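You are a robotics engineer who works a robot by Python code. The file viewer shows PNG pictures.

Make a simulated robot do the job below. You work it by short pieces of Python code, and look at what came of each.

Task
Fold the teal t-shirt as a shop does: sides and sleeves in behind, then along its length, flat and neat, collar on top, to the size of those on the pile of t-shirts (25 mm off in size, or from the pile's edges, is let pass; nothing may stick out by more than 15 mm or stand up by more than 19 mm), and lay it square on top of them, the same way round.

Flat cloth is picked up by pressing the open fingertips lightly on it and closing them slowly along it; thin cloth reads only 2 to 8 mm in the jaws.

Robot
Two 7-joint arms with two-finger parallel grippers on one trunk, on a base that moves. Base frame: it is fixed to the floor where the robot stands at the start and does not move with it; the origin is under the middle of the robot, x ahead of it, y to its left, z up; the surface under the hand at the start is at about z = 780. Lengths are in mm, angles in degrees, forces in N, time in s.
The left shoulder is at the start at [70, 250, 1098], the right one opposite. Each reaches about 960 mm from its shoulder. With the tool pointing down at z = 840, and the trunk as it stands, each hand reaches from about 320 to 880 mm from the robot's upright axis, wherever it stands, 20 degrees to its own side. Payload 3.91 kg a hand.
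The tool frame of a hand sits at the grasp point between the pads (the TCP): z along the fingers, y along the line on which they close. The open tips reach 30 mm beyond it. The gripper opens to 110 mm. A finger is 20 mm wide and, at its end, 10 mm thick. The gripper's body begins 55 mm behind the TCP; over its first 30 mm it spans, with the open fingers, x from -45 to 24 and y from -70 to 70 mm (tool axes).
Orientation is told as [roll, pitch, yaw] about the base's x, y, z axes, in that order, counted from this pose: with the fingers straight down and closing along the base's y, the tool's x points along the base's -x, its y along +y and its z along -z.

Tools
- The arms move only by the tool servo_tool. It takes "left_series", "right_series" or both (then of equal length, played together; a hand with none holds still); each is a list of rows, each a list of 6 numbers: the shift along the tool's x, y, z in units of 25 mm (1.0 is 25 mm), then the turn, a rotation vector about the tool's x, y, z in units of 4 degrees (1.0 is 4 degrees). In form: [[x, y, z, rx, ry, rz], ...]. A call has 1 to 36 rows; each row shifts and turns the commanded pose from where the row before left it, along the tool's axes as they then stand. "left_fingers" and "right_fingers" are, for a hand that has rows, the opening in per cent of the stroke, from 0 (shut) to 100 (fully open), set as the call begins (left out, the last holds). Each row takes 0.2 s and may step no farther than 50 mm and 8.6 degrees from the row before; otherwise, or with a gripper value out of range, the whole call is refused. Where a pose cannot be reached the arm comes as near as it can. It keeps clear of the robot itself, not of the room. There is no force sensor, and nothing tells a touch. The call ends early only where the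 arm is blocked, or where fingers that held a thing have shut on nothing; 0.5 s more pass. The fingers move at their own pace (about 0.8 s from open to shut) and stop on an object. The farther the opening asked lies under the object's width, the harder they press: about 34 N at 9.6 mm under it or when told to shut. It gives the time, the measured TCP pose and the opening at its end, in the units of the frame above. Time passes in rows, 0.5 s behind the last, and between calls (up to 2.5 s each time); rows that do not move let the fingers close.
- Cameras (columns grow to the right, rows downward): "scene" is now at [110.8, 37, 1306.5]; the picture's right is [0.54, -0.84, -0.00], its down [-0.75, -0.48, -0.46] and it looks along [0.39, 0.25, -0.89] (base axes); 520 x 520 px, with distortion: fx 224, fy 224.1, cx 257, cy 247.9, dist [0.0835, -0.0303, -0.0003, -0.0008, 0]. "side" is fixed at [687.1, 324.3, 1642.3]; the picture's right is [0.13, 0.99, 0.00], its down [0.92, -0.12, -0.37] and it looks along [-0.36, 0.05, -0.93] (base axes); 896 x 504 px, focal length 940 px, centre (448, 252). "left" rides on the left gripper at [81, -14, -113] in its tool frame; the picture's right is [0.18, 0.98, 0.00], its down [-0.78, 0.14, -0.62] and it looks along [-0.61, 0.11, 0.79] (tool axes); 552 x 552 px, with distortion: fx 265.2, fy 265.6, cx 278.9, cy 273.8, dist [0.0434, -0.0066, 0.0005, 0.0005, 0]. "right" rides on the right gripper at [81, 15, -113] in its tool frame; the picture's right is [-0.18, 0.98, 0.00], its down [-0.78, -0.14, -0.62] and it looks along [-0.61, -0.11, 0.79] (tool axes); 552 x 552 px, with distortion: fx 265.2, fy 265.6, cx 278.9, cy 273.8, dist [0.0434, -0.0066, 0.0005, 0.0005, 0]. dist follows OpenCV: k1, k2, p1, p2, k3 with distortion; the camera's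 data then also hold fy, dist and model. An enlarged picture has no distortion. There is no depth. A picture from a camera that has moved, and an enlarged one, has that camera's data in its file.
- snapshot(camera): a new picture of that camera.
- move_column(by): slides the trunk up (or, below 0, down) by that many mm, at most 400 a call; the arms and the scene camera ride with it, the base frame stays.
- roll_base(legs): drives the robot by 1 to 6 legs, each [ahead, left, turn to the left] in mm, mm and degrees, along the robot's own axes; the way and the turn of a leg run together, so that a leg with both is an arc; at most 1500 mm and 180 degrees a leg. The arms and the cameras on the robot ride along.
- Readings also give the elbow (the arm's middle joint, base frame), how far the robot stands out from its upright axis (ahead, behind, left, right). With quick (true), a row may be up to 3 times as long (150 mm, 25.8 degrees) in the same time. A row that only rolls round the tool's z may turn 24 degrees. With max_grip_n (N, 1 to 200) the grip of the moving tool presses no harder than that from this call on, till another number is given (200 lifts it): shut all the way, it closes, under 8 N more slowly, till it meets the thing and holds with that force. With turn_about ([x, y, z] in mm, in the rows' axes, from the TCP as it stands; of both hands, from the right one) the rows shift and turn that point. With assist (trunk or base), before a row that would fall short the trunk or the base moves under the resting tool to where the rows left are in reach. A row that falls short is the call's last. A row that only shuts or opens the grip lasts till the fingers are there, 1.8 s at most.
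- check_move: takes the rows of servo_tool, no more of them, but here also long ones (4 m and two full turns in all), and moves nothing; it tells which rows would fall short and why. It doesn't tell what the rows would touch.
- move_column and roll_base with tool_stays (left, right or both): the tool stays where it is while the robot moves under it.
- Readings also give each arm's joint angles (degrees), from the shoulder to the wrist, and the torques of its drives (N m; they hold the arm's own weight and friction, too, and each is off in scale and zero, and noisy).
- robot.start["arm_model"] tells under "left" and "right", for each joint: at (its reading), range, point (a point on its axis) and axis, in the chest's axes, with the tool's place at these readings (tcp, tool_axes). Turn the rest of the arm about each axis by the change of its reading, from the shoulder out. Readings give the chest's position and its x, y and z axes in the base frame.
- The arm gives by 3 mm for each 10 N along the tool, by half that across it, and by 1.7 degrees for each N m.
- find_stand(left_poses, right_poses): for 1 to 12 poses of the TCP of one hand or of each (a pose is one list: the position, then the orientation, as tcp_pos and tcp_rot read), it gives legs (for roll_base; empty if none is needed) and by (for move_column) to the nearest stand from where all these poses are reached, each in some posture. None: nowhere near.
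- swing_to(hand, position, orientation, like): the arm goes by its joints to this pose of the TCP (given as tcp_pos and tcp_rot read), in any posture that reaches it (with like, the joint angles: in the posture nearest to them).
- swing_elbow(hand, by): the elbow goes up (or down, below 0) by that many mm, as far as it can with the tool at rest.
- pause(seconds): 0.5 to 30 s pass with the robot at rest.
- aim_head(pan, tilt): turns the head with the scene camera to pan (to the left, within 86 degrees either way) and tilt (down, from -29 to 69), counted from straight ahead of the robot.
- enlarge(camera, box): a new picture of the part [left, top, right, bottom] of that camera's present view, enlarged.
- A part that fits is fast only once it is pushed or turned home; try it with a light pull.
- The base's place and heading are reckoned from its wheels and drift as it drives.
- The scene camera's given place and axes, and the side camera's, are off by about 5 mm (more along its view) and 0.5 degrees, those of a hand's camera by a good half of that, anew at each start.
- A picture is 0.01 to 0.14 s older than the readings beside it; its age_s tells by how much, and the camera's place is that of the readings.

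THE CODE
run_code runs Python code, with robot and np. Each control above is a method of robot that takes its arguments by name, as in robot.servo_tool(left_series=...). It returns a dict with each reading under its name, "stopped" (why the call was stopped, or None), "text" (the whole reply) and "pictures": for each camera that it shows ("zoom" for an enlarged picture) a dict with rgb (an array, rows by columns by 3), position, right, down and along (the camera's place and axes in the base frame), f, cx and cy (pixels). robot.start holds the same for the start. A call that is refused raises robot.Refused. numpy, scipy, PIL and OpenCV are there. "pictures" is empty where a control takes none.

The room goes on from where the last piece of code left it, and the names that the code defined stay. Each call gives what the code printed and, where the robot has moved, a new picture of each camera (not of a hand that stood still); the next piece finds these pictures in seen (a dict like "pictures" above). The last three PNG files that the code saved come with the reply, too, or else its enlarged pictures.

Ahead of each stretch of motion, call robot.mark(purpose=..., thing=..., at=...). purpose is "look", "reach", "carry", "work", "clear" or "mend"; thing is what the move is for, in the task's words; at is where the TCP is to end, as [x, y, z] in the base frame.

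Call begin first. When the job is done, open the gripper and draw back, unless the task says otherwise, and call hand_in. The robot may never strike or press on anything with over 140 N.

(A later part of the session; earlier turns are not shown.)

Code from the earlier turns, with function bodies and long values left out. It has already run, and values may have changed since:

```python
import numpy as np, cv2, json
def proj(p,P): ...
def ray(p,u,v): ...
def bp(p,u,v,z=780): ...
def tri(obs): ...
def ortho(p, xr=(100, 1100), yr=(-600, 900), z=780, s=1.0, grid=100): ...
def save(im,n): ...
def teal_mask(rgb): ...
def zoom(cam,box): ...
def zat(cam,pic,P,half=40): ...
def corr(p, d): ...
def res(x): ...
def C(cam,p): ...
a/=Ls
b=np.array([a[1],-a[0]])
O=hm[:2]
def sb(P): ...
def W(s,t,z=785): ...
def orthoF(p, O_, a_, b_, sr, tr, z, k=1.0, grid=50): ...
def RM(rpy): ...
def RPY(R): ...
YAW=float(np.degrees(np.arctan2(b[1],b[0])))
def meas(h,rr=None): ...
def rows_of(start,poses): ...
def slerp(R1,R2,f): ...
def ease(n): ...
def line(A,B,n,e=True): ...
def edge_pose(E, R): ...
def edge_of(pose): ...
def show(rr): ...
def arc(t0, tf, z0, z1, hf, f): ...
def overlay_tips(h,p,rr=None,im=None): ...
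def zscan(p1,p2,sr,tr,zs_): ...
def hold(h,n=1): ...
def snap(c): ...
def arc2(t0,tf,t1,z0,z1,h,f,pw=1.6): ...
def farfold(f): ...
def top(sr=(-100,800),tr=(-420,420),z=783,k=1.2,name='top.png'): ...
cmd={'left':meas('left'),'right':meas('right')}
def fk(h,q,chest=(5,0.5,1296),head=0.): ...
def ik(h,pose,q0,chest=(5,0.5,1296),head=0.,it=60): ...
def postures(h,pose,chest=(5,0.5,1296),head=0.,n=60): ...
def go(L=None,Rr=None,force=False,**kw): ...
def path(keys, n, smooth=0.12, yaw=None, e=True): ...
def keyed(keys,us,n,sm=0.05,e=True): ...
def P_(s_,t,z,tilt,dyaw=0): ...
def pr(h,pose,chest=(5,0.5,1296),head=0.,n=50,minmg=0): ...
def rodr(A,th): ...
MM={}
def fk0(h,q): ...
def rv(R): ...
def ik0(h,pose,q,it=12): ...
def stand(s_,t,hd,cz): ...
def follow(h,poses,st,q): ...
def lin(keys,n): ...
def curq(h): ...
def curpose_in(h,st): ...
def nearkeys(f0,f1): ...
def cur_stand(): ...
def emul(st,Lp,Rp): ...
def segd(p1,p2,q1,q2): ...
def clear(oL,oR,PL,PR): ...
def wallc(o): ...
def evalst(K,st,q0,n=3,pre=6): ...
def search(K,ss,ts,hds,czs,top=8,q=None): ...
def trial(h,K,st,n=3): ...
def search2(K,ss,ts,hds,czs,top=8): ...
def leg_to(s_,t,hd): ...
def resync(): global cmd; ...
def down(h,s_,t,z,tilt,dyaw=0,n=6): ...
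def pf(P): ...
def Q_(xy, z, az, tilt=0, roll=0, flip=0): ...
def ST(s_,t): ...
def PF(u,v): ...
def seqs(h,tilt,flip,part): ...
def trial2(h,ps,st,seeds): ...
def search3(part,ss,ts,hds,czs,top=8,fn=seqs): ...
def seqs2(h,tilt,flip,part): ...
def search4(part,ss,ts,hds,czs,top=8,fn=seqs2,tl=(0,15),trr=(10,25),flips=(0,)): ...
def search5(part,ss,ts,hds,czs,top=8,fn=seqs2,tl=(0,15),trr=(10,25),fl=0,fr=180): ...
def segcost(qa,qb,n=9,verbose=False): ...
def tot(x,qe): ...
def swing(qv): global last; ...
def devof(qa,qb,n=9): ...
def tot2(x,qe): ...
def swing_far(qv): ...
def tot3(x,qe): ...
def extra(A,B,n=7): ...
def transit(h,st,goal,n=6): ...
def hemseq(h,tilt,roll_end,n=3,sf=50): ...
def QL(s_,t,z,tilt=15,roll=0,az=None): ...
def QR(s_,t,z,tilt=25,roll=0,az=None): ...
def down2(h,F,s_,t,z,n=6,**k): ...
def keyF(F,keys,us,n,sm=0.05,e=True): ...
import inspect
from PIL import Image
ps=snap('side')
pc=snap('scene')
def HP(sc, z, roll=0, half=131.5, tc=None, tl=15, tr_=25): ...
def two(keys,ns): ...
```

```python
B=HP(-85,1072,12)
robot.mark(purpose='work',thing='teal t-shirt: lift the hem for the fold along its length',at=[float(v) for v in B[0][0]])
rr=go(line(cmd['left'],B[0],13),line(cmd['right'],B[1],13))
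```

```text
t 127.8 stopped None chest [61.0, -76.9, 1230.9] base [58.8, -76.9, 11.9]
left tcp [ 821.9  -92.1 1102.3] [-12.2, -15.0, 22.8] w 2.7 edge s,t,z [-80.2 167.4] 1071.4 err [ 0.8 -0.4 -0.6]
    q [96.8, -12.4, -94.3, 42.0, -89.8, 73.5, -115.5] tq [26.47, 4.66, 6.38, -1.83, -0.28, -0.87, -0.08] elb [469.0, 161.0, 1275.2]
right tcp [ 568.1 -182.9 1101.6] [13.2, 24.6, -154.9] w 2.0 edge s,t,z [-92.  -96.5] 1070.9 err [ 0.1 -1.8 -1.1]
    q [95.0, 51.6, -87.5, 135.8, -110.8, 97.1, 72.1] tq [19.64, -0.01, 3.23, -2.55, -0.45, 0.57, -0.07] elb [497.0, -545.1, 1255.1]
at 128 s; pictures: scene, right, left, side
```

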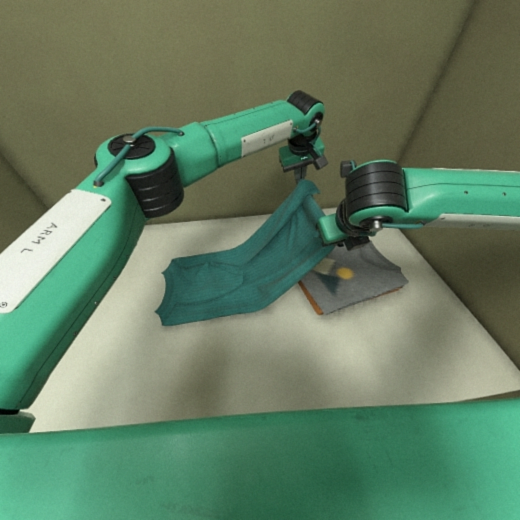

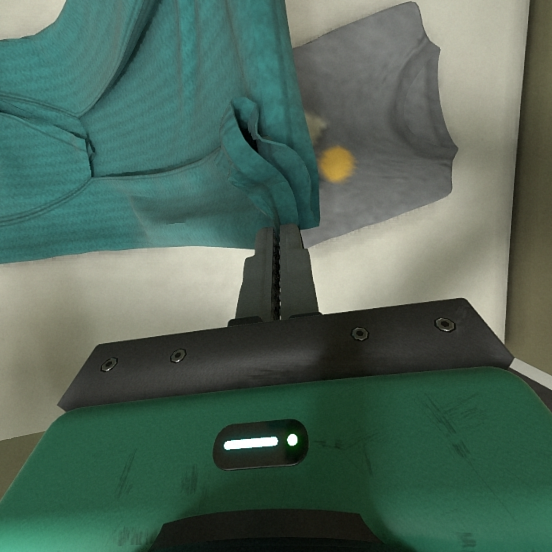

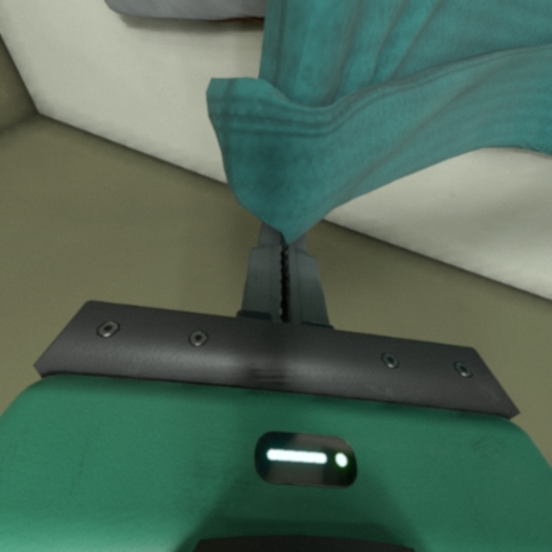

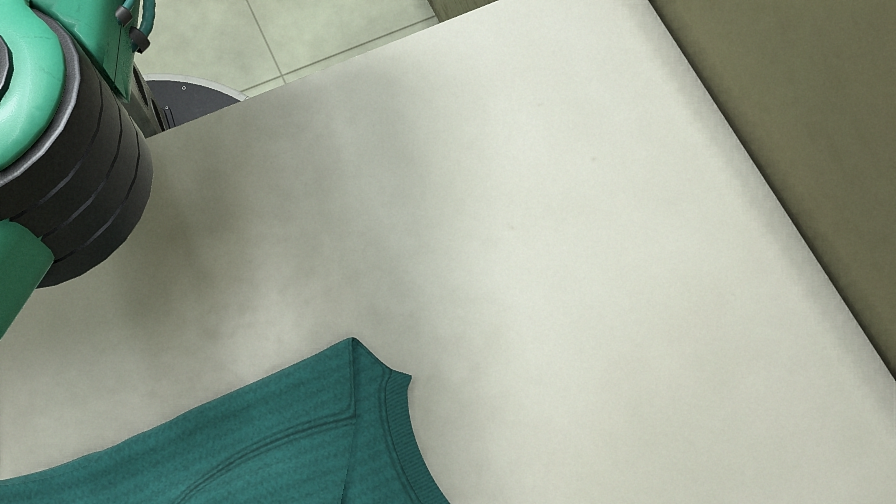

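```python
ps=snap('side'); cs=C('side',ps)
for nm,uv in [('near shoulder',(353,338)),('near collar tip',(411,376)),('edge',(150,430))]:
    print(nm, np.round(sb(bp(cs,uv,783)),1))
z1=zoom('scene',[140,140,400,400]); save(z1['rgb'],'z1.png')
zc=top((-100,520),(-250,300),783,1.5)
```

```text
Traceback (most recent call last):
  File "code96", line 3, in <module>
    print(nm, np.round(sb(bp(cs,uv,783)),1))
                          ~~^^^^^^^^^^^
  File "code2", line 23, in bp
    d=ray(p,u,v); t=(z-p['position'][2])/d[2]
  File "code2", line 16, in ray
    x=(u-p['cx'])/p['f']; y=(v-p['cy'])/p.get('fy',p['f'])
       ~^~~~~~~~
TypeError: unsupported operand type(s) for -: 'tuple' and 'float'
at 128 s; pictures: none, as the robot has not moved
```

```python
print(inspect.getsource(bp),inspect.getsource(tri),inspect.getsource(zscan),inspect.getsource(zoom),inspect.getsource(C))
for nm,uv in [('near shoulder',(353,338)),('near collar tip',(411,376)),('edge',(150,430))]:
    print(nm, np.round(sb(bp(cs,*uv,783)),1))
z1=zoom('scene',[140,140,400,400]); save(z1['rgb'],'z1.png')
zc=top((-100,520),(-250,300),783,1.5)
```

```text
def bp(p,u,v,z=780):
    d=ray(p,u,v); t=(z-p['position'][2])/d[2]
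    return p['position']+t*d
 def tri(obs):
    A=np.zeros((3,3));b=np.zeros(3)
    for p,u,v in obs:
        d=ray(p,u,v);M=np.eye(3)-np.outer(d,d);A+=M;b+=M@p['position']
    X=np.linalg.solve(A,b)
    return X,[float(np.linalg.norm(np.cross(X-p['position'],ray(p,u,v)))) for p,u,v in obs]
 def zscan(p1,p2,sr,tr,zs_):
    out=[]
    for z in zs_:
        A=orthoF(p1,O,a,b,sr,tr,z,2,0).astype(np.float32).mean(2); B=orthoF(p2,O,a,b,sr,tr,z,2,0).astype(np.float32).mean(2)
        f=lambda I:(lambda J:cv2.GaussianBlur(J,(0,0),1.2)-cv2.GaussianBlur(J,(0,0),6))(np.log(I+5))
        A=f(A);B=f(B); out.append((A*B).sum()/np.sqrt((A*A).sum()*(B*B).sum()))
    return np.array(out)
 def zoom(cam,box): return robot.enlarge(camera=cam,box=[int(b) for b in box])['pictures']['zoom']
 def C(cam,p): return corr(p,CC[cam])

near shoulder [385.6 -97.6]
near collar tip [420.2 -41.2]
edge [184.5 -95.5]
at 128 s; pictures: z1.png, top.png
```

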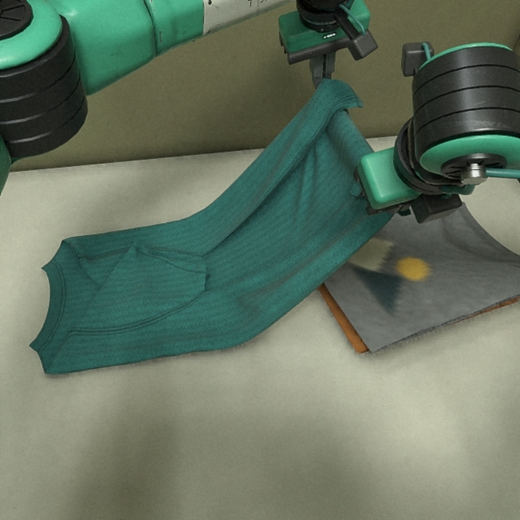

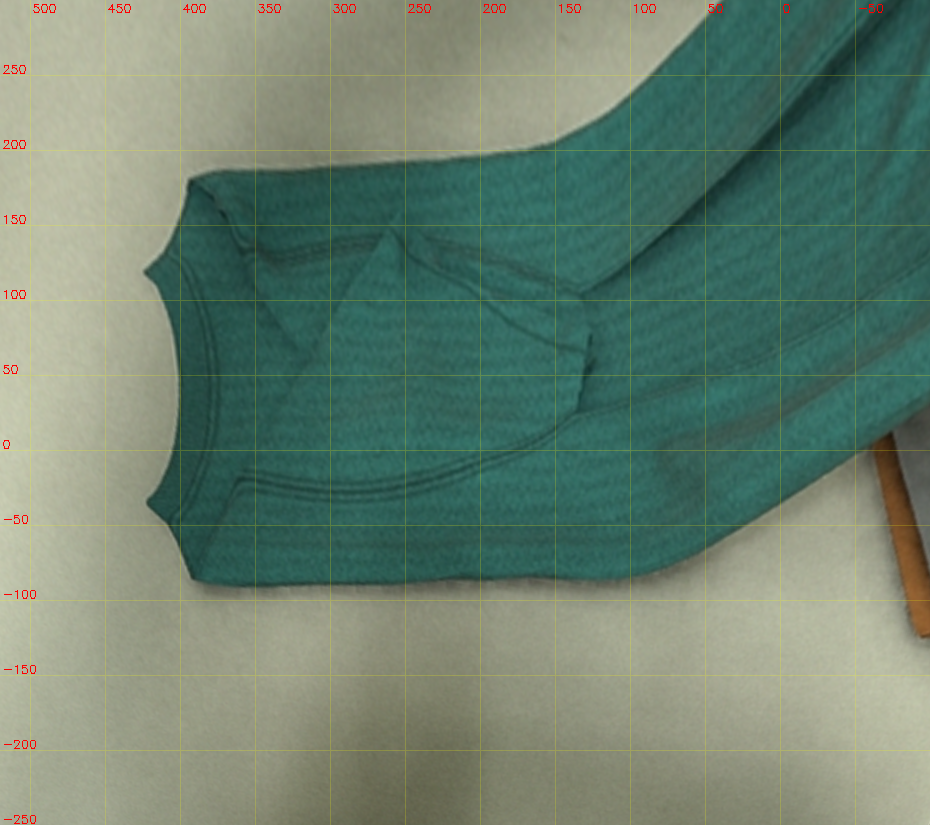

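```python
def HP2(sc,z,roll,tc,half,azd):
    ds=half*np.sin(np.radians(azd)); dt=half*np.cos(np.radians(azd))
    return QL(sc+ds,tc+dt,z,15,roll,YAW+azd),QR(sc-ds,tc-dt,z,25,roll,YAW+azd)
for re in (15,25,35):
    keys=[(-85,1072,12,35.2,131.5,2.3),(52,1072,12,41,132,1.2),(312,810,re,41,132,1.0)]
    P=keyF(HP2,keys,[0,0.28,1],24,0.04)
    L=[p[0] for p in P];R=[p[1] for p in P]
    print(re,go(L,R,check=True)[:300])
    P2=HP2(350,797,re,41,132,1.0)
    print(re,go(L+[P2[0]],R+[P2[1]],check=True)[:300])
print([np.round([sb(edge_of(p))[0],edge_of(p)[2]]).tolist() for p in L])
```

```text
15 every row is in reach
15 every row is in reach
25 every row is in reach
25 right hand would fall short: row 25 (row 25: the arm would meet the robot's body; short by 36.0 mm and 0.0 degrees; no clear posture reaches the last pose from here; it does with the base 71.0 mm ahead and 71.0 to the left; it does with the tool turned by [12.0, 7.0, 6.0] degrees about the base axes
35 right hand would fall short: row 23, 24 (row 23: the arm would meet the robot's body; short by 15.0 mm and 1.0 degrees; no clear posture reaches the last pose from here; it does with the base 71.0 mm ahead and 71.0 to the left; it does with the tool turned by [12.0, 8.0, 5.0] degrees about the base 
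35 right hand would fall short: row 23, 24, 25 (row 23: the arm would meet the robot's body; short by 15.0 mm and 1.0 degrees; no clear posture reaches the last pose from here; it does with the base 0.0 mm ahead and 100.0 to the left; it does with the tool turned by [24.0, 15.0, 10.0] degrees about the
[[-68.0, 1072.0], [-55.0, 1072.0], [-39.0, 1072.0], [-22.0, 1072.0], [-3.0, 1072.0], [18.0, 1072.0], [40.0, 1072.0], [60.0, 1064.0], [78.0, 1048.0], [97.0, 1030.0], [115.0, 1011.0], [134.0, 992.0], [153.0, 973.0], [171.0, 954.0], [190.0, 936.0], [207.0, 918.0], [225.0, 900.0], [241.0, 884.0], [257.0, 868.0], [271.0, 854.0], [284.0, 841.0], [296.0, 829.0], [306.0, 819.0], [314.0, 810.0]]
at 128 s; pictures: scene, side
```

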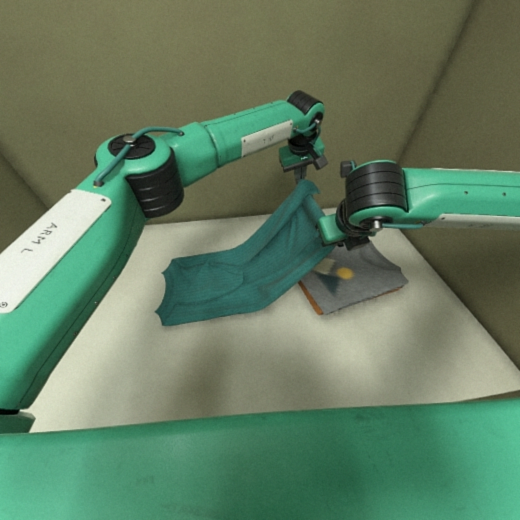

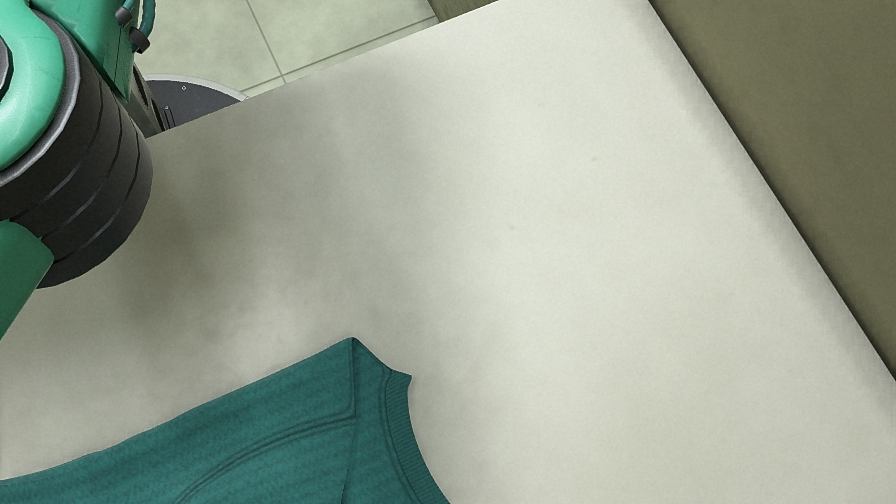

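```python
keys=[(-85,1072,12,35.2,131.5,2.3),(52,1072,12,41,132,1.2),(298,826,16,41,132,1.0)]
P=keyF(HP2,keys,[0,0.28,1],26,0.04)
L=[p[0] for p in P];R=[p[1] for p in P]
robot.mark(purpose='work',thing='teal t-shirt: fold the hem over to the shoulders',at=[float(v) for v in L[-1][0]])
rr=go(L,R)
zc=top((-100,520),(-250,300),790,1.5)
```

```text
t 134.4 stopped None chest [60.2, -72.7, 1231.3] base [58.8, -76.9, 11.9]
left tcp [715.1 275.6 856.4] [-16.1, -14.3, 22.3] w 2.7 edge s,t,z [300.6 173.4] 826.0 err [0.5 0.2 0.1]
    q [78.8, 36.7, -101.7, 78.5, -98.0, 48.8, -127.0] tq [23.56, 4.52, 8.18, -0.59, 0.04, -0.74, -0.06] elb [343.0, 470.2, 1162.9]
right tcp [458.6 190.3 856.1] [17.6, 24.1, -154.2] w 2.0 edge s,t,z [294.7 -91.1] 825.9 err [ 0.1 -1.1 -0.1]
    q [75.0, -13.9, -108.8, 87.6, -126.9, 94.4, 98.2] tq [24.24, -1.63, 4.29, 1.06, -0.36, 0.66, -0.11] elb [513.1, -116.1, 1126.0]
at 135 s; pictures: scene, right, left, side, top.png
```

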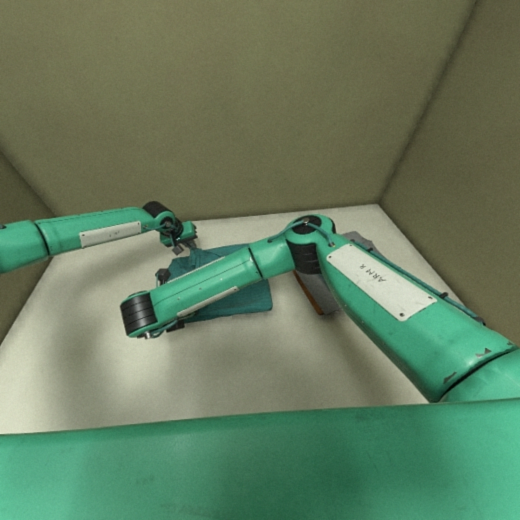

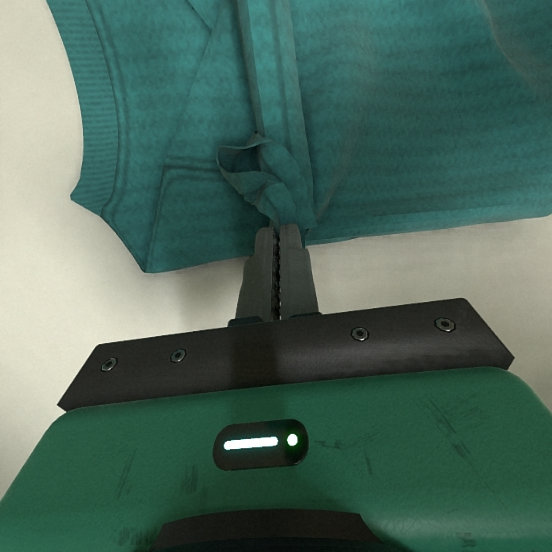

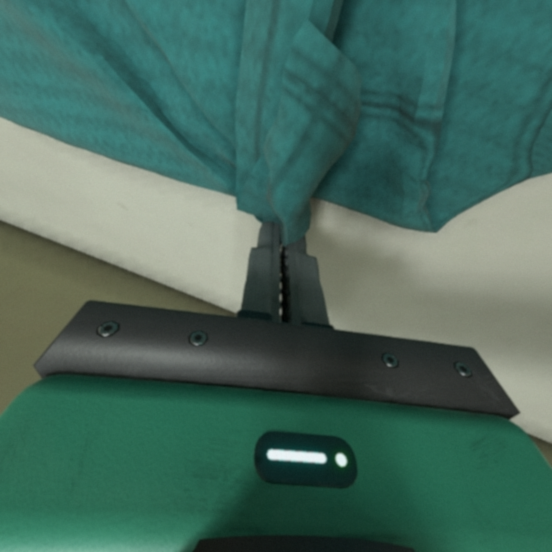

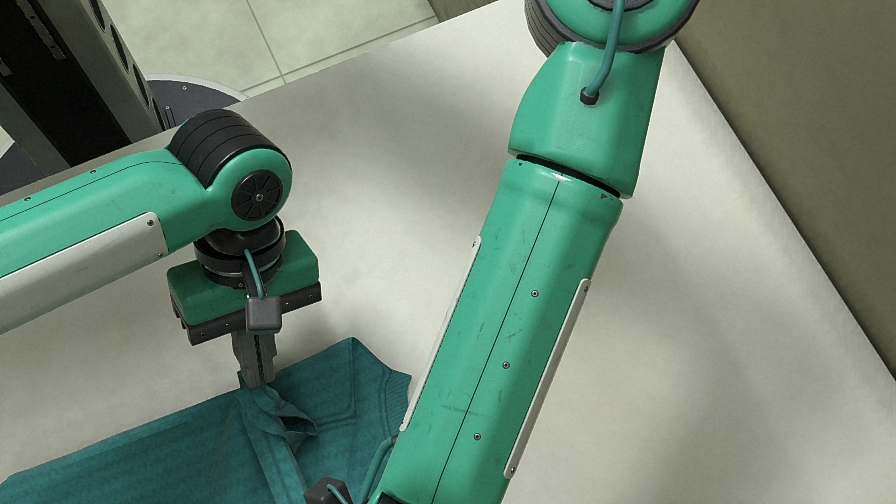

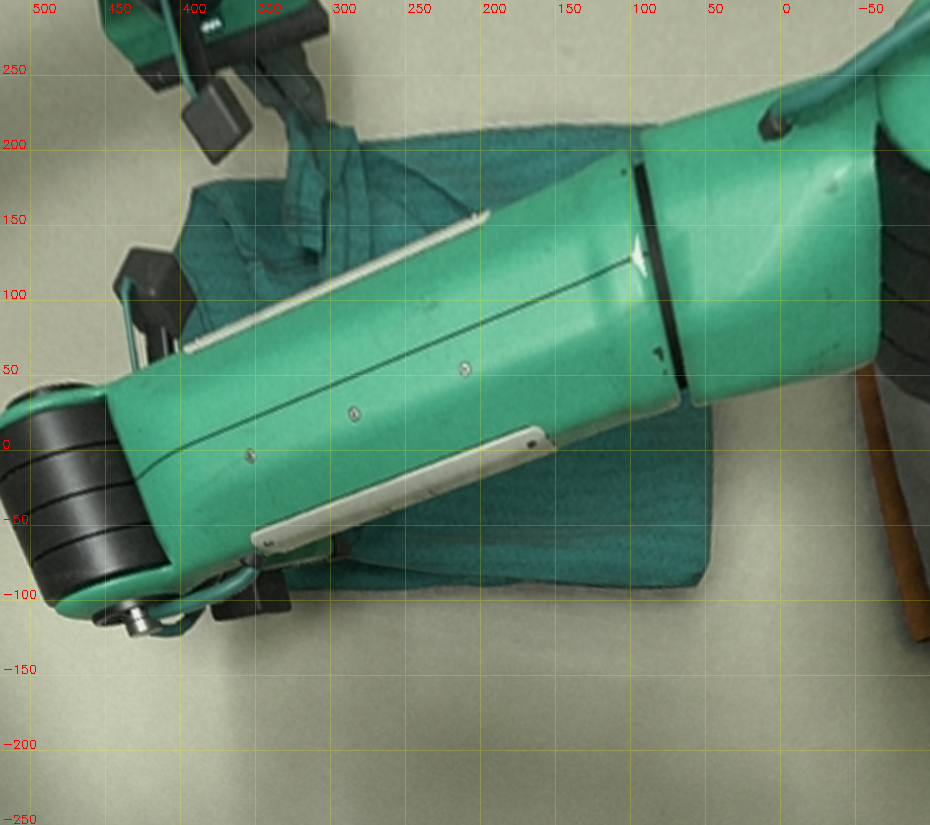

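```python
pl=snap('left');pr=snap('right');ps=snap('side')
cl=C('left',pl);cr=C('right',pr);cs=C('side',ps)
save(orthoF(cl,O,a,b,(0,460),(-130,260),792,2,50),'l.png')
save(orthoF(cr,O,a,b,(0,460),(-130,260),792,2,50),'r.png')
save(orthoF(cs,O,a,b,(0,460),(-130,260),792,2,50),'s.png')
```

```text
at 135 s; pictures: l.png, r.png, s.png
```

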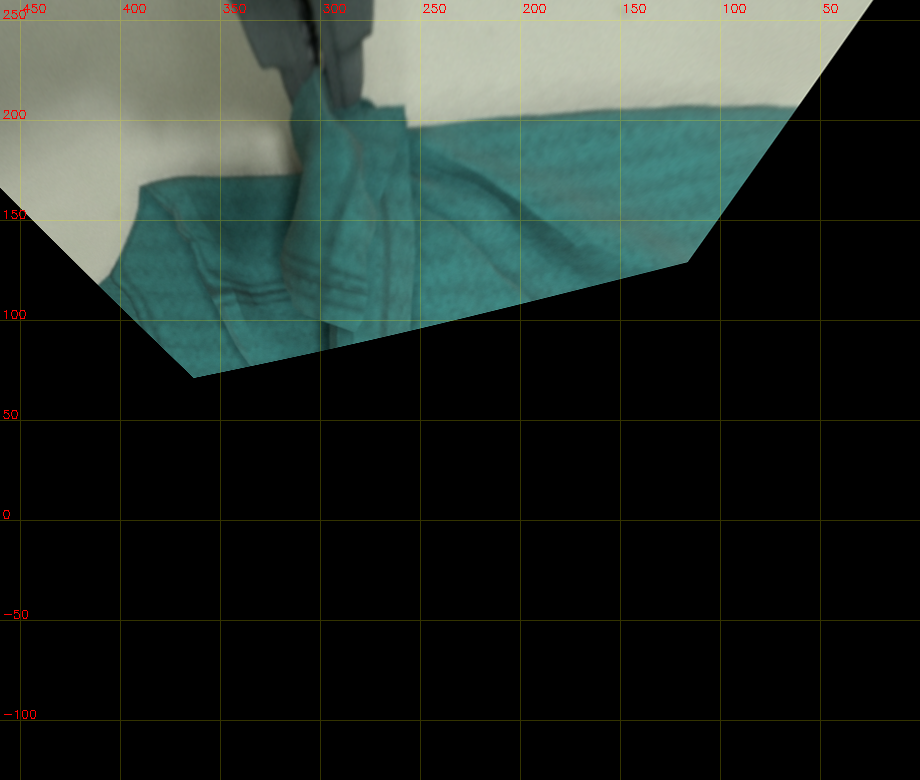

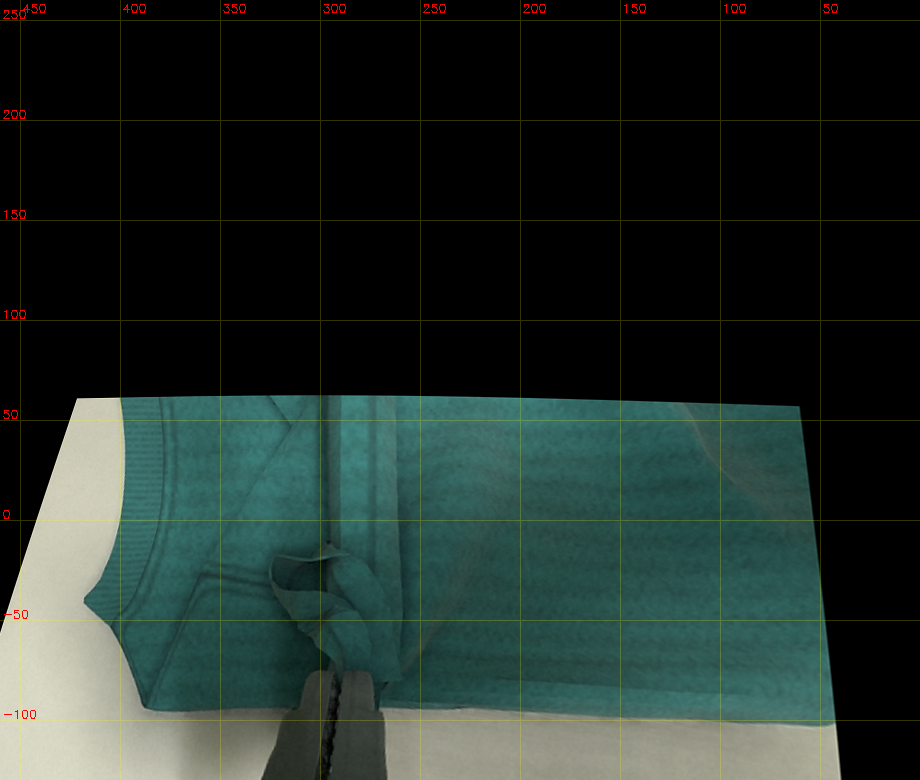

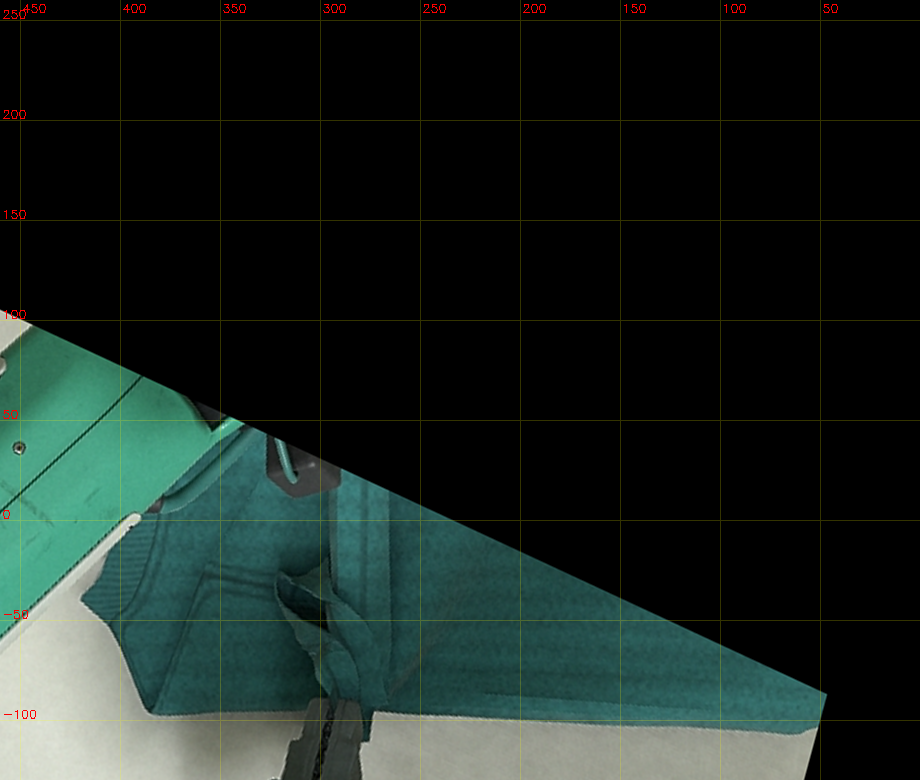

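```python
zl=zoom('left',[0,20,260,280]); save(zl['rgb'],'l.png')
zr=zoom('right',[292,40,552,300]); save(zr['rgb'],'r.png')
zs=zoom('scene',[165,215,290,340]); save(cv2.resize(zs['rgb'],(1040,1040),interpolation=cv2.INTER_CUBIC),'s.png')
for c_ in (cl,cr,cs,C('scene',zs)): print(np.round(sb(c_['position'])),c_['position'][2])
```

```text
[316.  68.] 944.38405
[328. -69.] 990.28492
[363. 163.] 1638.629713741741
[ 152. -424.] 1460.7062647281298
at 135 s; pictures: l.png, r.png, s.png
```

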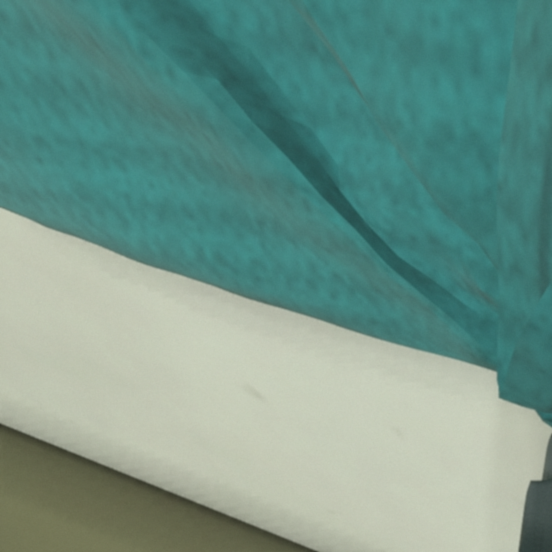

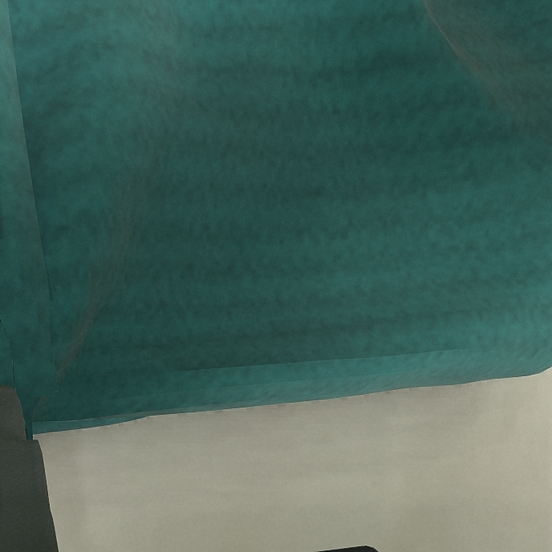

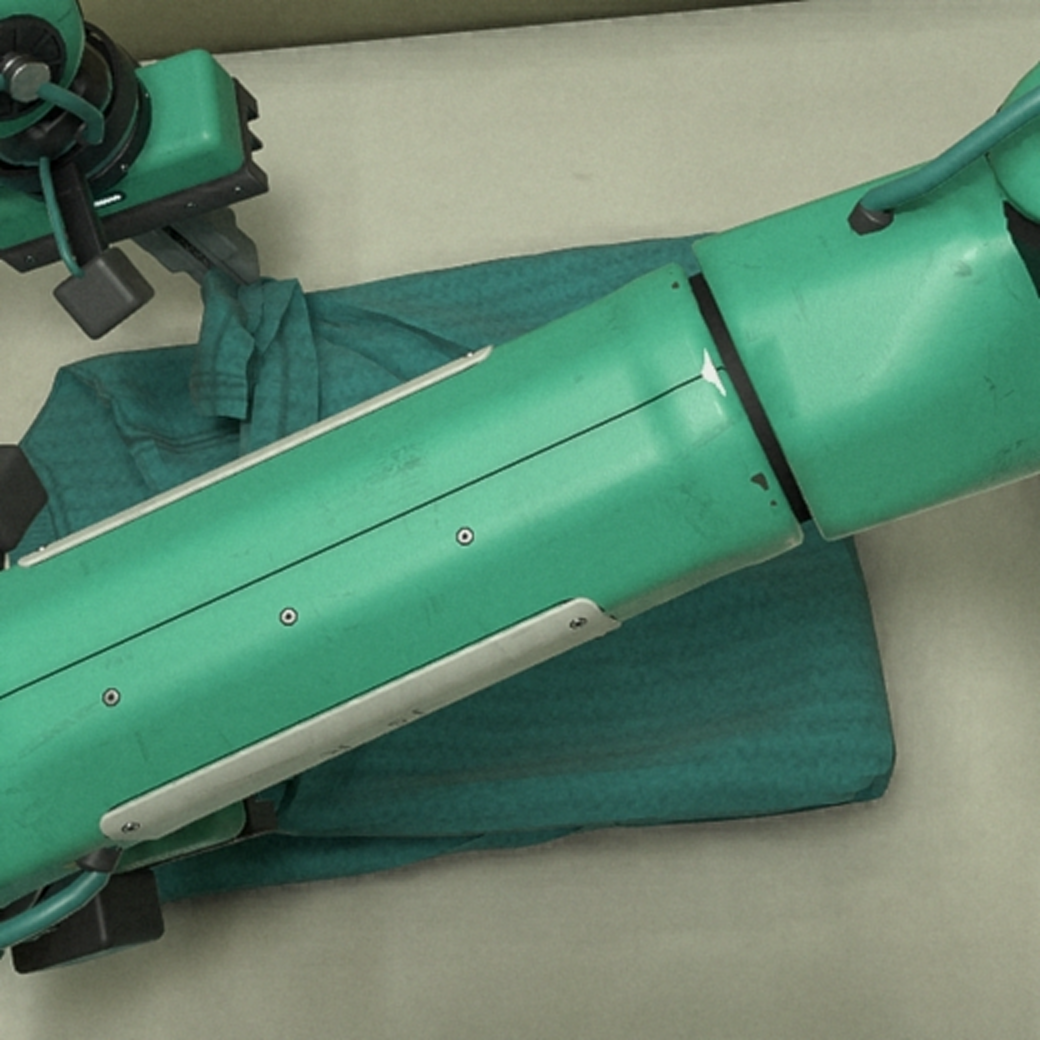

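```python
def zoom_on(cam,pts,pad=4,minw=0):
    p=C(cam,snap(cam)); uv=proj(p,np.array(pts)); n=p['rgb'].shape
    lo=uv.min(0)-pad; hi=uv.max(0)+pad; c=(lo+hi)/2; w=max((hi-lo).max(),minw)/2
    box=[max(0,c[0]-w),max(0,c[1]-w),min(n[1],c[0]+w),min(n[0],c[1]+w)]
    return C(cam,zoom(cam,box))
pts=[W(s_,t,800) for s_ in (90,260) for t in (150,215)]
A=zoom_on('left',pts); B=zoom_on('scene',pts,minw=86)
zs_=np.arange(780,825,1.)
for sr,tr in [((150,200),(178,196)),((200,250),(165,188)),((130,170),(188,200))]:
    sc_=zscan(A,B,sr,tr,zs_); print(sr,tr,zs_[sc_.argmax()],sc_.max().round(2),np.round(sc_[::3],2))
save(np.vstack([orthoF(A,O,a,b,(40,300),(130,230),800,4,50),orthoF(B,O,a,b,(40,300),(130,230),800,4,50)]),'l.png')
pts=[W(s_,t,795) for s_ in (50,260) for t in (-110,-40)]
A2=zoom_on('right',pts); B2=zoom_on('scene',pts,minw=86); S2=zoom_on('side',pts)
for sr,tr in [((70,120),(-95,-60)),((120,180),(-92,-55)),((180,240),(-85,-50))]:
    sc_=zscan(A2,B2,sr,tr,zs_); s2=zscan(A2,S2,sr,tr,zs_); print(sr,tr,zs_[sc_.argmax()],sc_.max().round(2),zs_[s2.argmax()],s2.max().round(2))
save(np.vstack([orthoF(p_,O,a,b,(30,290),(-120,-40),795,4,50) for p_ in (A2,B2,S2)]),'r.png')
```

```text
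(150, 200) (178, 196) 793.0 0.37 [ 0.   0.2  0.1  0.2  0.4  0.2  0.1  0.   0.1  0.   0.  -0.1 -0.2 -0.2 -0.1]
(200, 250) (165, 188) 799.0 0.55 [-0.2 -0.2 -0.2  0.   0.2  0.4  0.5  0.5  0.4 -0.  -0.1 -0.1 -0.2 -0.2 -0.3]
(130, 170) (188, 200) 817.0 0.54 [-0.1  0.1 -0.1  0.1  0.2  0.1  0.1 -0.1 -0.1 -0.  -0.1  0.1  0.5  0.4  0.2]
(70, 120) (-95, -60) 780.0 0.46 815.0 0.05
(120, 180) (-92, -55) 780.0 0.3 819.0 0.43
(180, 240) (-85, -50) 780.0 0.14 818.0 0.42
at 135 s; pictures: l.png, r.png
```

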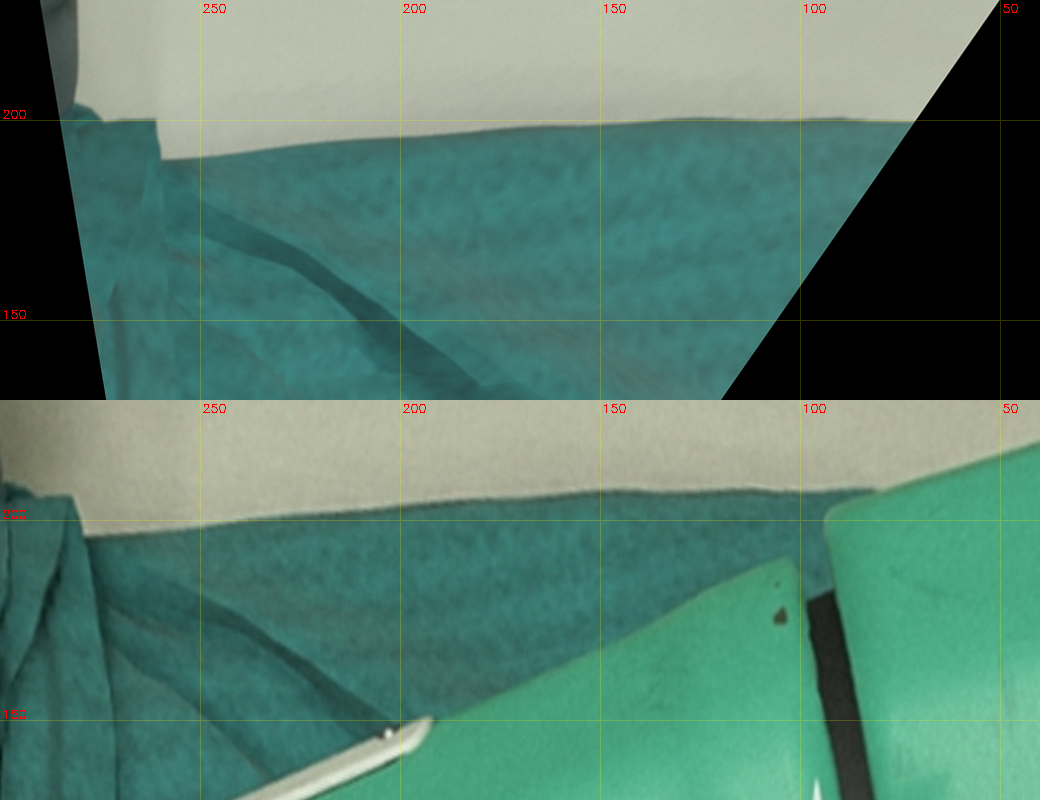

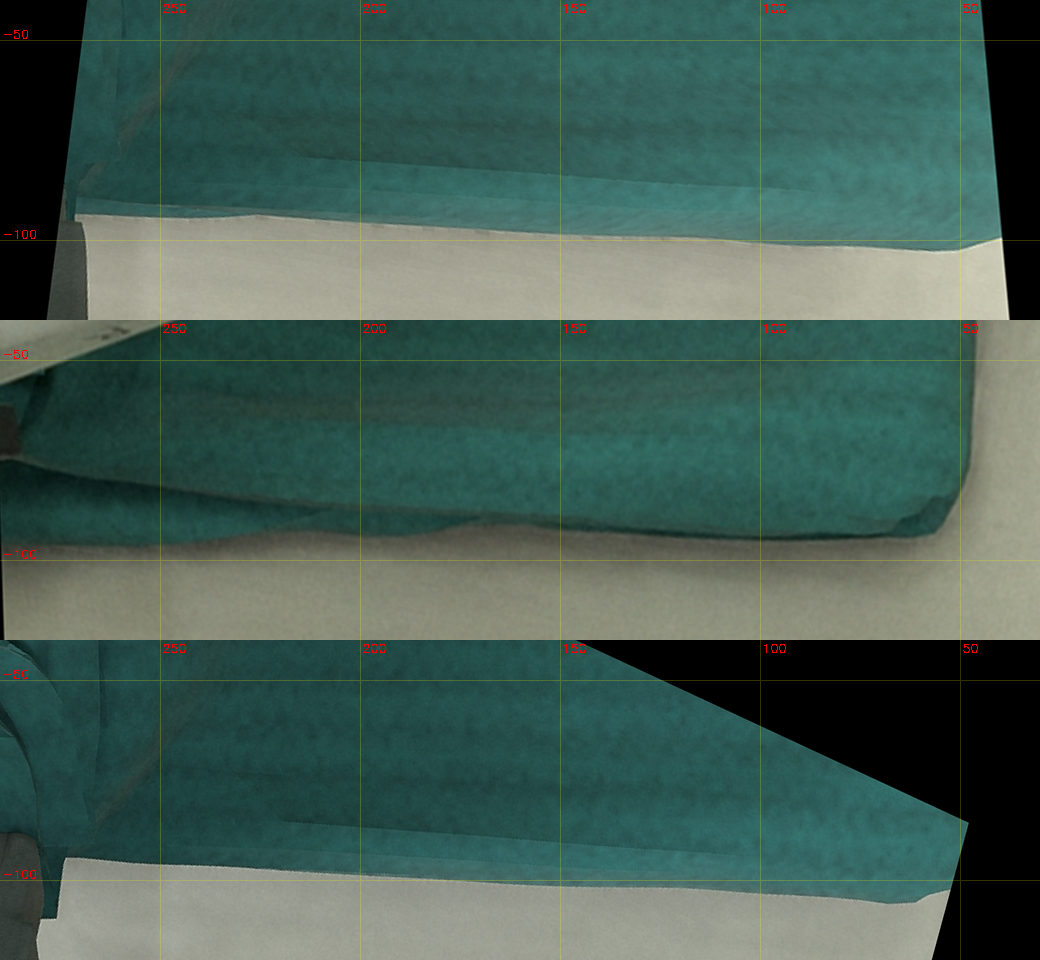

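```python
print(curq('left'),curq('right'))
for j,x in enumerate(robot.start['arm_model']['left']['joints'] if 'joints' in robot.start['arm_model']['left'] else []): print(j,x['range'])
print(robot.start['arm_model']['left'].keys())
```

```text
[  78.8   36.7 -101.7   78.5  -98.    48.8 -127. ] [  75.   -13.9 -108.8   87.6 -126.9   94.4   98.2]
dict_keys(['at', 'range', 'point', 'axis', 'slides', 'tcp', 'tool_axes'])
at 135 s; pictures: none, as the robot has not moved
```

```python
print(MM['left']['rg'].tolist(),MM['right']['rg'].tolist())
import time,itertools
def hs(h,tilt,r0,r1,s0=15,az=YAW+0.7):
    t=172 if h=='left' else -92; fl=0 if h=='left' else 180
    K=[Q_(ST(s0+600,t),800,az,tilt,r1,fl),Q_(ST(s0+310,t),1072,az,tilt,(r0+r1)/2,fl),Q_(ST(s0,t),783,az,tilt,r0,fl)]
    ps=[K[0]]
    for A,B in zip(K[:-1],K[1:]): ps+=line(A,B,3,False)
    return ps
t0=time.time(); res=[]
for s_,t,hd,cz in itertools.product((280,340,400),(-490,-550),(-15,0,15),(1170,1231)):
    st=stand(s_,t,hd,cz); best={}
    for h in ('left','right'):
        best[h]=[]
        for tilt in ((15,) if h=='left' else (25,)):
          for r0,r1 in ((0,0),(0,-15),(0,15)):
            ps=hs(h,tilt,r0,r1)
            for o,m in trial2(h,ps,st,[curq(h)]):
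                best[h].append((round(m),round(wallc(o)),tilt,r0,r1,np.round(o[0][0]).astype(int).tolist()))
    if best['left'] and best['right']: print((s_,t,hd,cz),max(best['left']),max(best['right']))
print(time.time()-t0)
```

```text
[[-66.0, 170.0], [-23.0, 147.0], [-147.0, 147.0], [2.0, 144.0], [-164.0, 164.0], [-115.0, 115.0], [-172.0, 172.0]] [[-66.0, 170.0], [-23.0, 147.0], [-147.0, 147.0], [2.0, 144.0], [-164.0, 164.0], [-115.0, 115.0], [-172.0, 172.0]]
0.44238805770874023
at 135 s; pictures: none, as the robot has not moved
```

```python
t0=time.time(); res=[]
for s_,t,hd,cz in itertools.product((220,280,340,400),(-480,-520,-560),(-25,-10,5,20),(1110,1170,1231)):
    st=stand(s_,t,hd,cz); best={}
    for h in ('left','right'):
        best[h]=[]
        for tilt in ((15,25) if h=='left' else (15,25)):
          for r0,r1 in (((0,0),(15,0)) if h=='left' else ((0,0),(0,-20))):
            ps=hs(h,tilt,r0,r1)
            for o,m in trial2(h,ps,st,[curq(h)]):
                best[h].append((round(m),round(wallc(o)),tilt,r0,r1,np.round(o[0][0]).astype(int).tolist()))
        if not best[h]: break
    else: res.append((min(max(best['left'])[0],max(best['right'])[0]),(s_,t,hd,cz),max(best['left']),max(best['right'])))
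print(time.time()-t0,len(res))
for r_ in sorted(res,reverse=True)[:15]: print(r_)
```

```text
2.7697603702545166 21
(4, (340, -480, -10, 1231), (8, -130, 25, 15, 0, [80, 60, -113, 103, -131, 50, -106]), (4, 204, 15, 0, -20, [61, -19, -103, 84, -136, 67, 104]))
(4, (340, -480, -10, 1170), (11, -143, 25, 15, 0, [86, 64, -112, 108, -125, 56, -110]), (4, 197, 15, 0, -20, [65, -19, -99, 89, -132, 73, 104]))
(4, (340, -520, -10, 1231), (4, -113, 25, 15, 0, [80, 57, -112, 96, -126, 48, -111]), (4, 214, 15, 0, -20, [61, -19, -101, 79, -133, 65, 98]))
(4, (340, -520, -10, 1170), (8, -127, 25, 15, 0, [86, 60, -111, 101, -121, 54, -114]), (4, 206, 15, 0, -20, [66, -19, -97, 83, -130, 70, 99]))
(4, (340, -520, -10, 1110), (10, -137, 25, 15, 0, [92, 62, -109, 104, -116, 59, -118]), (4, 203, 15, 0, -20, [70, -19, -92, 87, -126, 75, 99]))
(4, (340, -560, -10, 1110), (6, -118, 25, 15, 0, [91, 58, -108, 96, -113, 58, -122]), (4, 214, 15, 0, -20, [71, -19, -91, 81, -124, 73, 94]))
(3, (340, -480, -10, 1110), (12, -153, 25, 15, 0, [92, 66, -110, 111, -119, 61, -114]), (3, 195, 15, 0, -20, [69, -20, -93, 92, -128, 78, 105]))
(2, (340, -560, -10, 1170), (2, -108, 25, 15, 0, [86, 56, -110, 93, -117, 52, -120]), (4, 217, 15, 0, -20, [67, -19, -95, 77, -127, 68, 93]))
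(2, (220, -520, 5, 1170), (6, -39, 25, 15, 0, [84, 47, -107, 84, -110, 49, -137]), (2, 142, 15, 0, -20, [67, -21, -94, 70, -130, 70, 103]))
(2, (220, -520, 5, 1110), (7, -48, 25, 15, 0, [90, 49, -106, 87, -106, 54, -139]), (2, 138, 15, 0, -20, [71, -21, -90, 74, -127, 75, 104]))
(2, (220, -560, 5, 1110), (3, -25, 25, 15, 0, [88, 44, -104, 78, -103, 54, -144]), (2, 145, 15, 0, -20, [72, -21, -88, 69, -125, 73, 98]))
(1, (400, -480, -10, 1110), (1, -178, 25, 15, 0, [92, 58, -110, 112, -121, 64, -106]), (6, 223, 15, 0, -20, [71, -11, -93, 102, -128, 78, 106]))
(1, (220, -480, 5, 1231), (7, -47, 25, 15, 0, [80, 49, -110, 88, -118, 44, -130]), (1, 149, 15, 0, -20, [61, -22, -100, 70, -135, 67, 108]))
(1, (220, -480, 5, 1170), (9, -59, 25, 15, 0, [85, 52, -109, 93, -114, 49, -132]), (1, 137, 15, 0, -20, [66, -22, -95, 75, -132, 73, 109]))
(1, (220, -520, 5, 1231), (3, -26, 25, 15, 0, [79, 45, -108, 79, -112, 44, -136]), (1, 154, 15, 0, -20, [62, -22, -98, 65, -133, 65, 103]))
at 135 s; pictures: none, as the robot has not moved
```

```python
def hs2(h,tilt,r0,r1,az=YAW+0.7):
    t=168 if h=='left' else -92; fl=0 if h=='left' else 180
    K=[Q_(ST(335,t),803,az,tilt,r1,fl),Q_(ST(55,t),1072,az,tilt,(r0+r1)/2,fl),Q_(ST(-235,t-(15 if h=='left' else 0)),815,az,tilt,r0,fl)]
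    ps=[K[0]]
    for A,B in zip(K[:-1],K[1:]): ps+=line(A,B,3,False)
    return ps
t0=time.time(); res=[]
for s_,t,hd,cz in itertools.product((20,60,100,140,166),(-480,-520,-556),(-25,-15,-5,5),(1110,1170,1231)):
    st=stand(s_,t,hd,cz); best={}
    for h in ('left','right'):
        best[h]=[]
        for tilt in ((15,25) if h=='left' else (15,25)):
          for r0,r1 in (((0,0),(15,0)) if h=='left' else ((0,0),(0,-15),(15,-15))):
            ps=hs2(h,tilt,r0,r1)
            for o,m in trial2(h,ps,st,[curq(h)]):
                wc=wallc(o); best[h].append((round(min(m*4,wc)),round(m),round(wc),tilt,r0,r1,np.round(o[-1][0]).astype(int).tolist()))
        if not best[h]: break
    else: res.append((min(max(best['left'])[0],max(best['right'])[0]),(s_,t,hd,cz),max(best['left']),max(best['right'])))
print(time.time()-t0,len(res))
for r_ in sorted(res,reverse=True)[:15]: print(r_)
```

```text
5.191118478775024 63
(21, (166, -520, -15, 1110), (21, 5, 95, 25, 15, 0, [85, -18, -101, 39, -109, 61, -96]), (22, 8, 22, 15, 15, -15, [74, 57, -86, 125, -124, 90, 51]))
(20, (140, -556, -15, 1170), (22, 5, 129, 25, 15, 0, [79, -18, -101, 32, -110, 55, -102]), (20, 8, 20, 15, 15, -15, [75, 49, -96, 116, -128, 83, 56]))
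(18, (140, -520, -15, 1231), (25, 6, 129, 25, 15, 0, [73, -17, -102, 36, -117, 53, -95]), (18, 8, 18, 15, 15, -15, [74, 49, -106, 118, -134, 77, 62]))
(16, (166, -480, -15, 1170), (25, 6, 93, 25, 15, 0, [79, -17, -102, 46, -116, 60, -88]), (16, 10, 16, 15, 15, -15, [71, 59, -95, 128, -132, 83, 56]))
(16, (140, -556, -15, 1110), (31, 8, 118, 25, 15, 0, [84, -15, -100, 38, -107, 59, -101]), (16, 8, 16, 15, 15, -15, [76, 50, -88, 119, -123, 90, 52]))
(14, (166, -480, -15, 1231), (14, 4, 106, 25, 15, 0, [73, -19, -103, 38, -120, 55, -90]), (23, 11, 23, 15, 15, -15, [73, 56, -107, 123, -137, 75, 61]))
(14, (166, -480, -15, 1110), (30, 8, 82, 25, 15, 0, [86, -15, -102, 50, -112, 63, -87]), (14, 6, 14, 15, 15, -15, [69, 61, -83, 131, -125, 92, 52]))
(14, (166, -480, -25, 1231), (80, 20, 114, 15, 15, 0, [76, -3, -101, 50, -109, 57, -91]), (14, 3, 37, 15, 15, -15, [74, 43, -106, 116, -134, 76, 56]))
(12, (166, -480, -25, 1170), (89, 22, 98, 15, 15, 0, [82, -1, -101, 56, -106, 61, -89]), (12, 3, 30, 15, 15, -15, [74, 46, -96, 121, -130, 84, 52]))
(12, (166, -520, -15, 1170), (12, 3, 106, 25, 15, 0, [79, -20, -102, 34, -112, 57, -97]), (26, 12, 26, 15, 15, -15, [74, 55, -96, 122, -129, 82, 54]))
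(11, (166, -520, -25, 1231), (75, 19, 119, 25, 15, 0, [75, -4, -102, 47, -120, 56, -86]), (11, 3, 49, 15, 15, -15, [75, 39, -105, 110, -132, 74, 54]))
(10, (166, -480, -25, 1110), (87, 23, 87, 15, 15, 0, [87, 0, -100, 59, -102, 64, -89]), (10, 2, 28, 15, 15, -15, [72, 47, -85, 124, -125, 92, 48]))
(10, (166, -520, -25, 1170), (84, 21, 102, 25, 15, 0, [81, -2, -102, 53, -117, 60, -84]), (10, 3, 41, 15, 15, -15, [75, 42, -96, 114, -128, 82, 50]))
(9, (140, -520, -15, 1170), (36, 9, 114, 25, 15, 0, [80, -14, -102, 44, -114, 57, -92]), (9, 8, 9, 15, 15, -15, [74, 52, -96, 122, -130, 84, 58]))
(8, (166, -520, -25, 1110), (90, 22, 90, 25, 15, 0, [86, -1, -101, 57, -113, 64, -85]), (8, 2, 38, 15, 15, -15, [75, 43, -87, 117, -124, 90, 47]))
at 135 s; pictures: none, as the robot has not moved
```

```python
def useq(h,tilt,r0,st=None,tend=None):
    t=173 if h=='left' else -91; fl=0 if h=='left' else 180; az=YAW+0.7
    te=t if tend is None else tend
    A=cmd[h]
    K=[A,Q_(ST(52,t),1072,az,(tilt+(15 if h=='left' else 25))/2,12,fl),Q_(ST(-225,te),825,az,tilt,r0,fl)]
    ps=[]
    for A,B in zip(K[:-1],K[1:]): ps+=line(A,B,8,False)
    return ps
st0=cur_stand()
for tilt,r0 in ((25,15),(25,25),(30,30),(35,35)):
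    ps=useq('left',tilt,r0,tend=140); o=follow('left',ps,st0,curq('left'))
    print('L',tilt,r0,go(ps,None,check=True)[:160],round(max(x[1] for x in o),1),round(wallc(o)))
for tilt,r0 in ((15,15),(25,15),(25,25),(15,30)):
    ps=useq('right',tilt,r0); o=follow('right',ps,st0,curq('right'))
    print('R',tilt,r0,go(None,ps,check=True)[:160],round(max(x[1] for x in o),1),round(wallc(o)),np.round(sb(o[-1][2][3])),o[-1][2][3][2].round())
```

```text
L 25 15 left hand would fall short: row 14, 15, 16 (row 14: the arm would meet the other arm; short by 19.0 mm and 0.0 degrees; no clear posture reaches the last pose f 79.6 154
L 25 25 left hand would fall short: row 15, 16 (row 15: the arm would meet the other arm; short by 35.0 mm and 1.0 degrees; no clear posture reaches the last pose from  55.5 154
L 30 30 left hand would fall short: row 15, 16 (row 15: the arm would meet the other arm; short by 23.0 mm and 1.0 degrees; the last pose is in reach with the trunk mov 38.6 154
L 35 35 left hand would fall short: row 15, 16 (row 15: the arm would meet the other arm; short by 12.0 mm and 1.0 degrees; the last pose is in reach with the trunk mov 27.1 153
R 15 15 every row is in reach 0.0 40 [-445. -341.] 1177.0
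R 25 15 every row is in reach 0.0 31 [-454. -358.] 1181.0
R 25 25 every row is in reach 0.0 50 [-435. -320.] 1180.0
R 15 30 every row is in reach 0.0 70 [-415. -288.] 1176.0
at 135 s; pictures: scene, side
```

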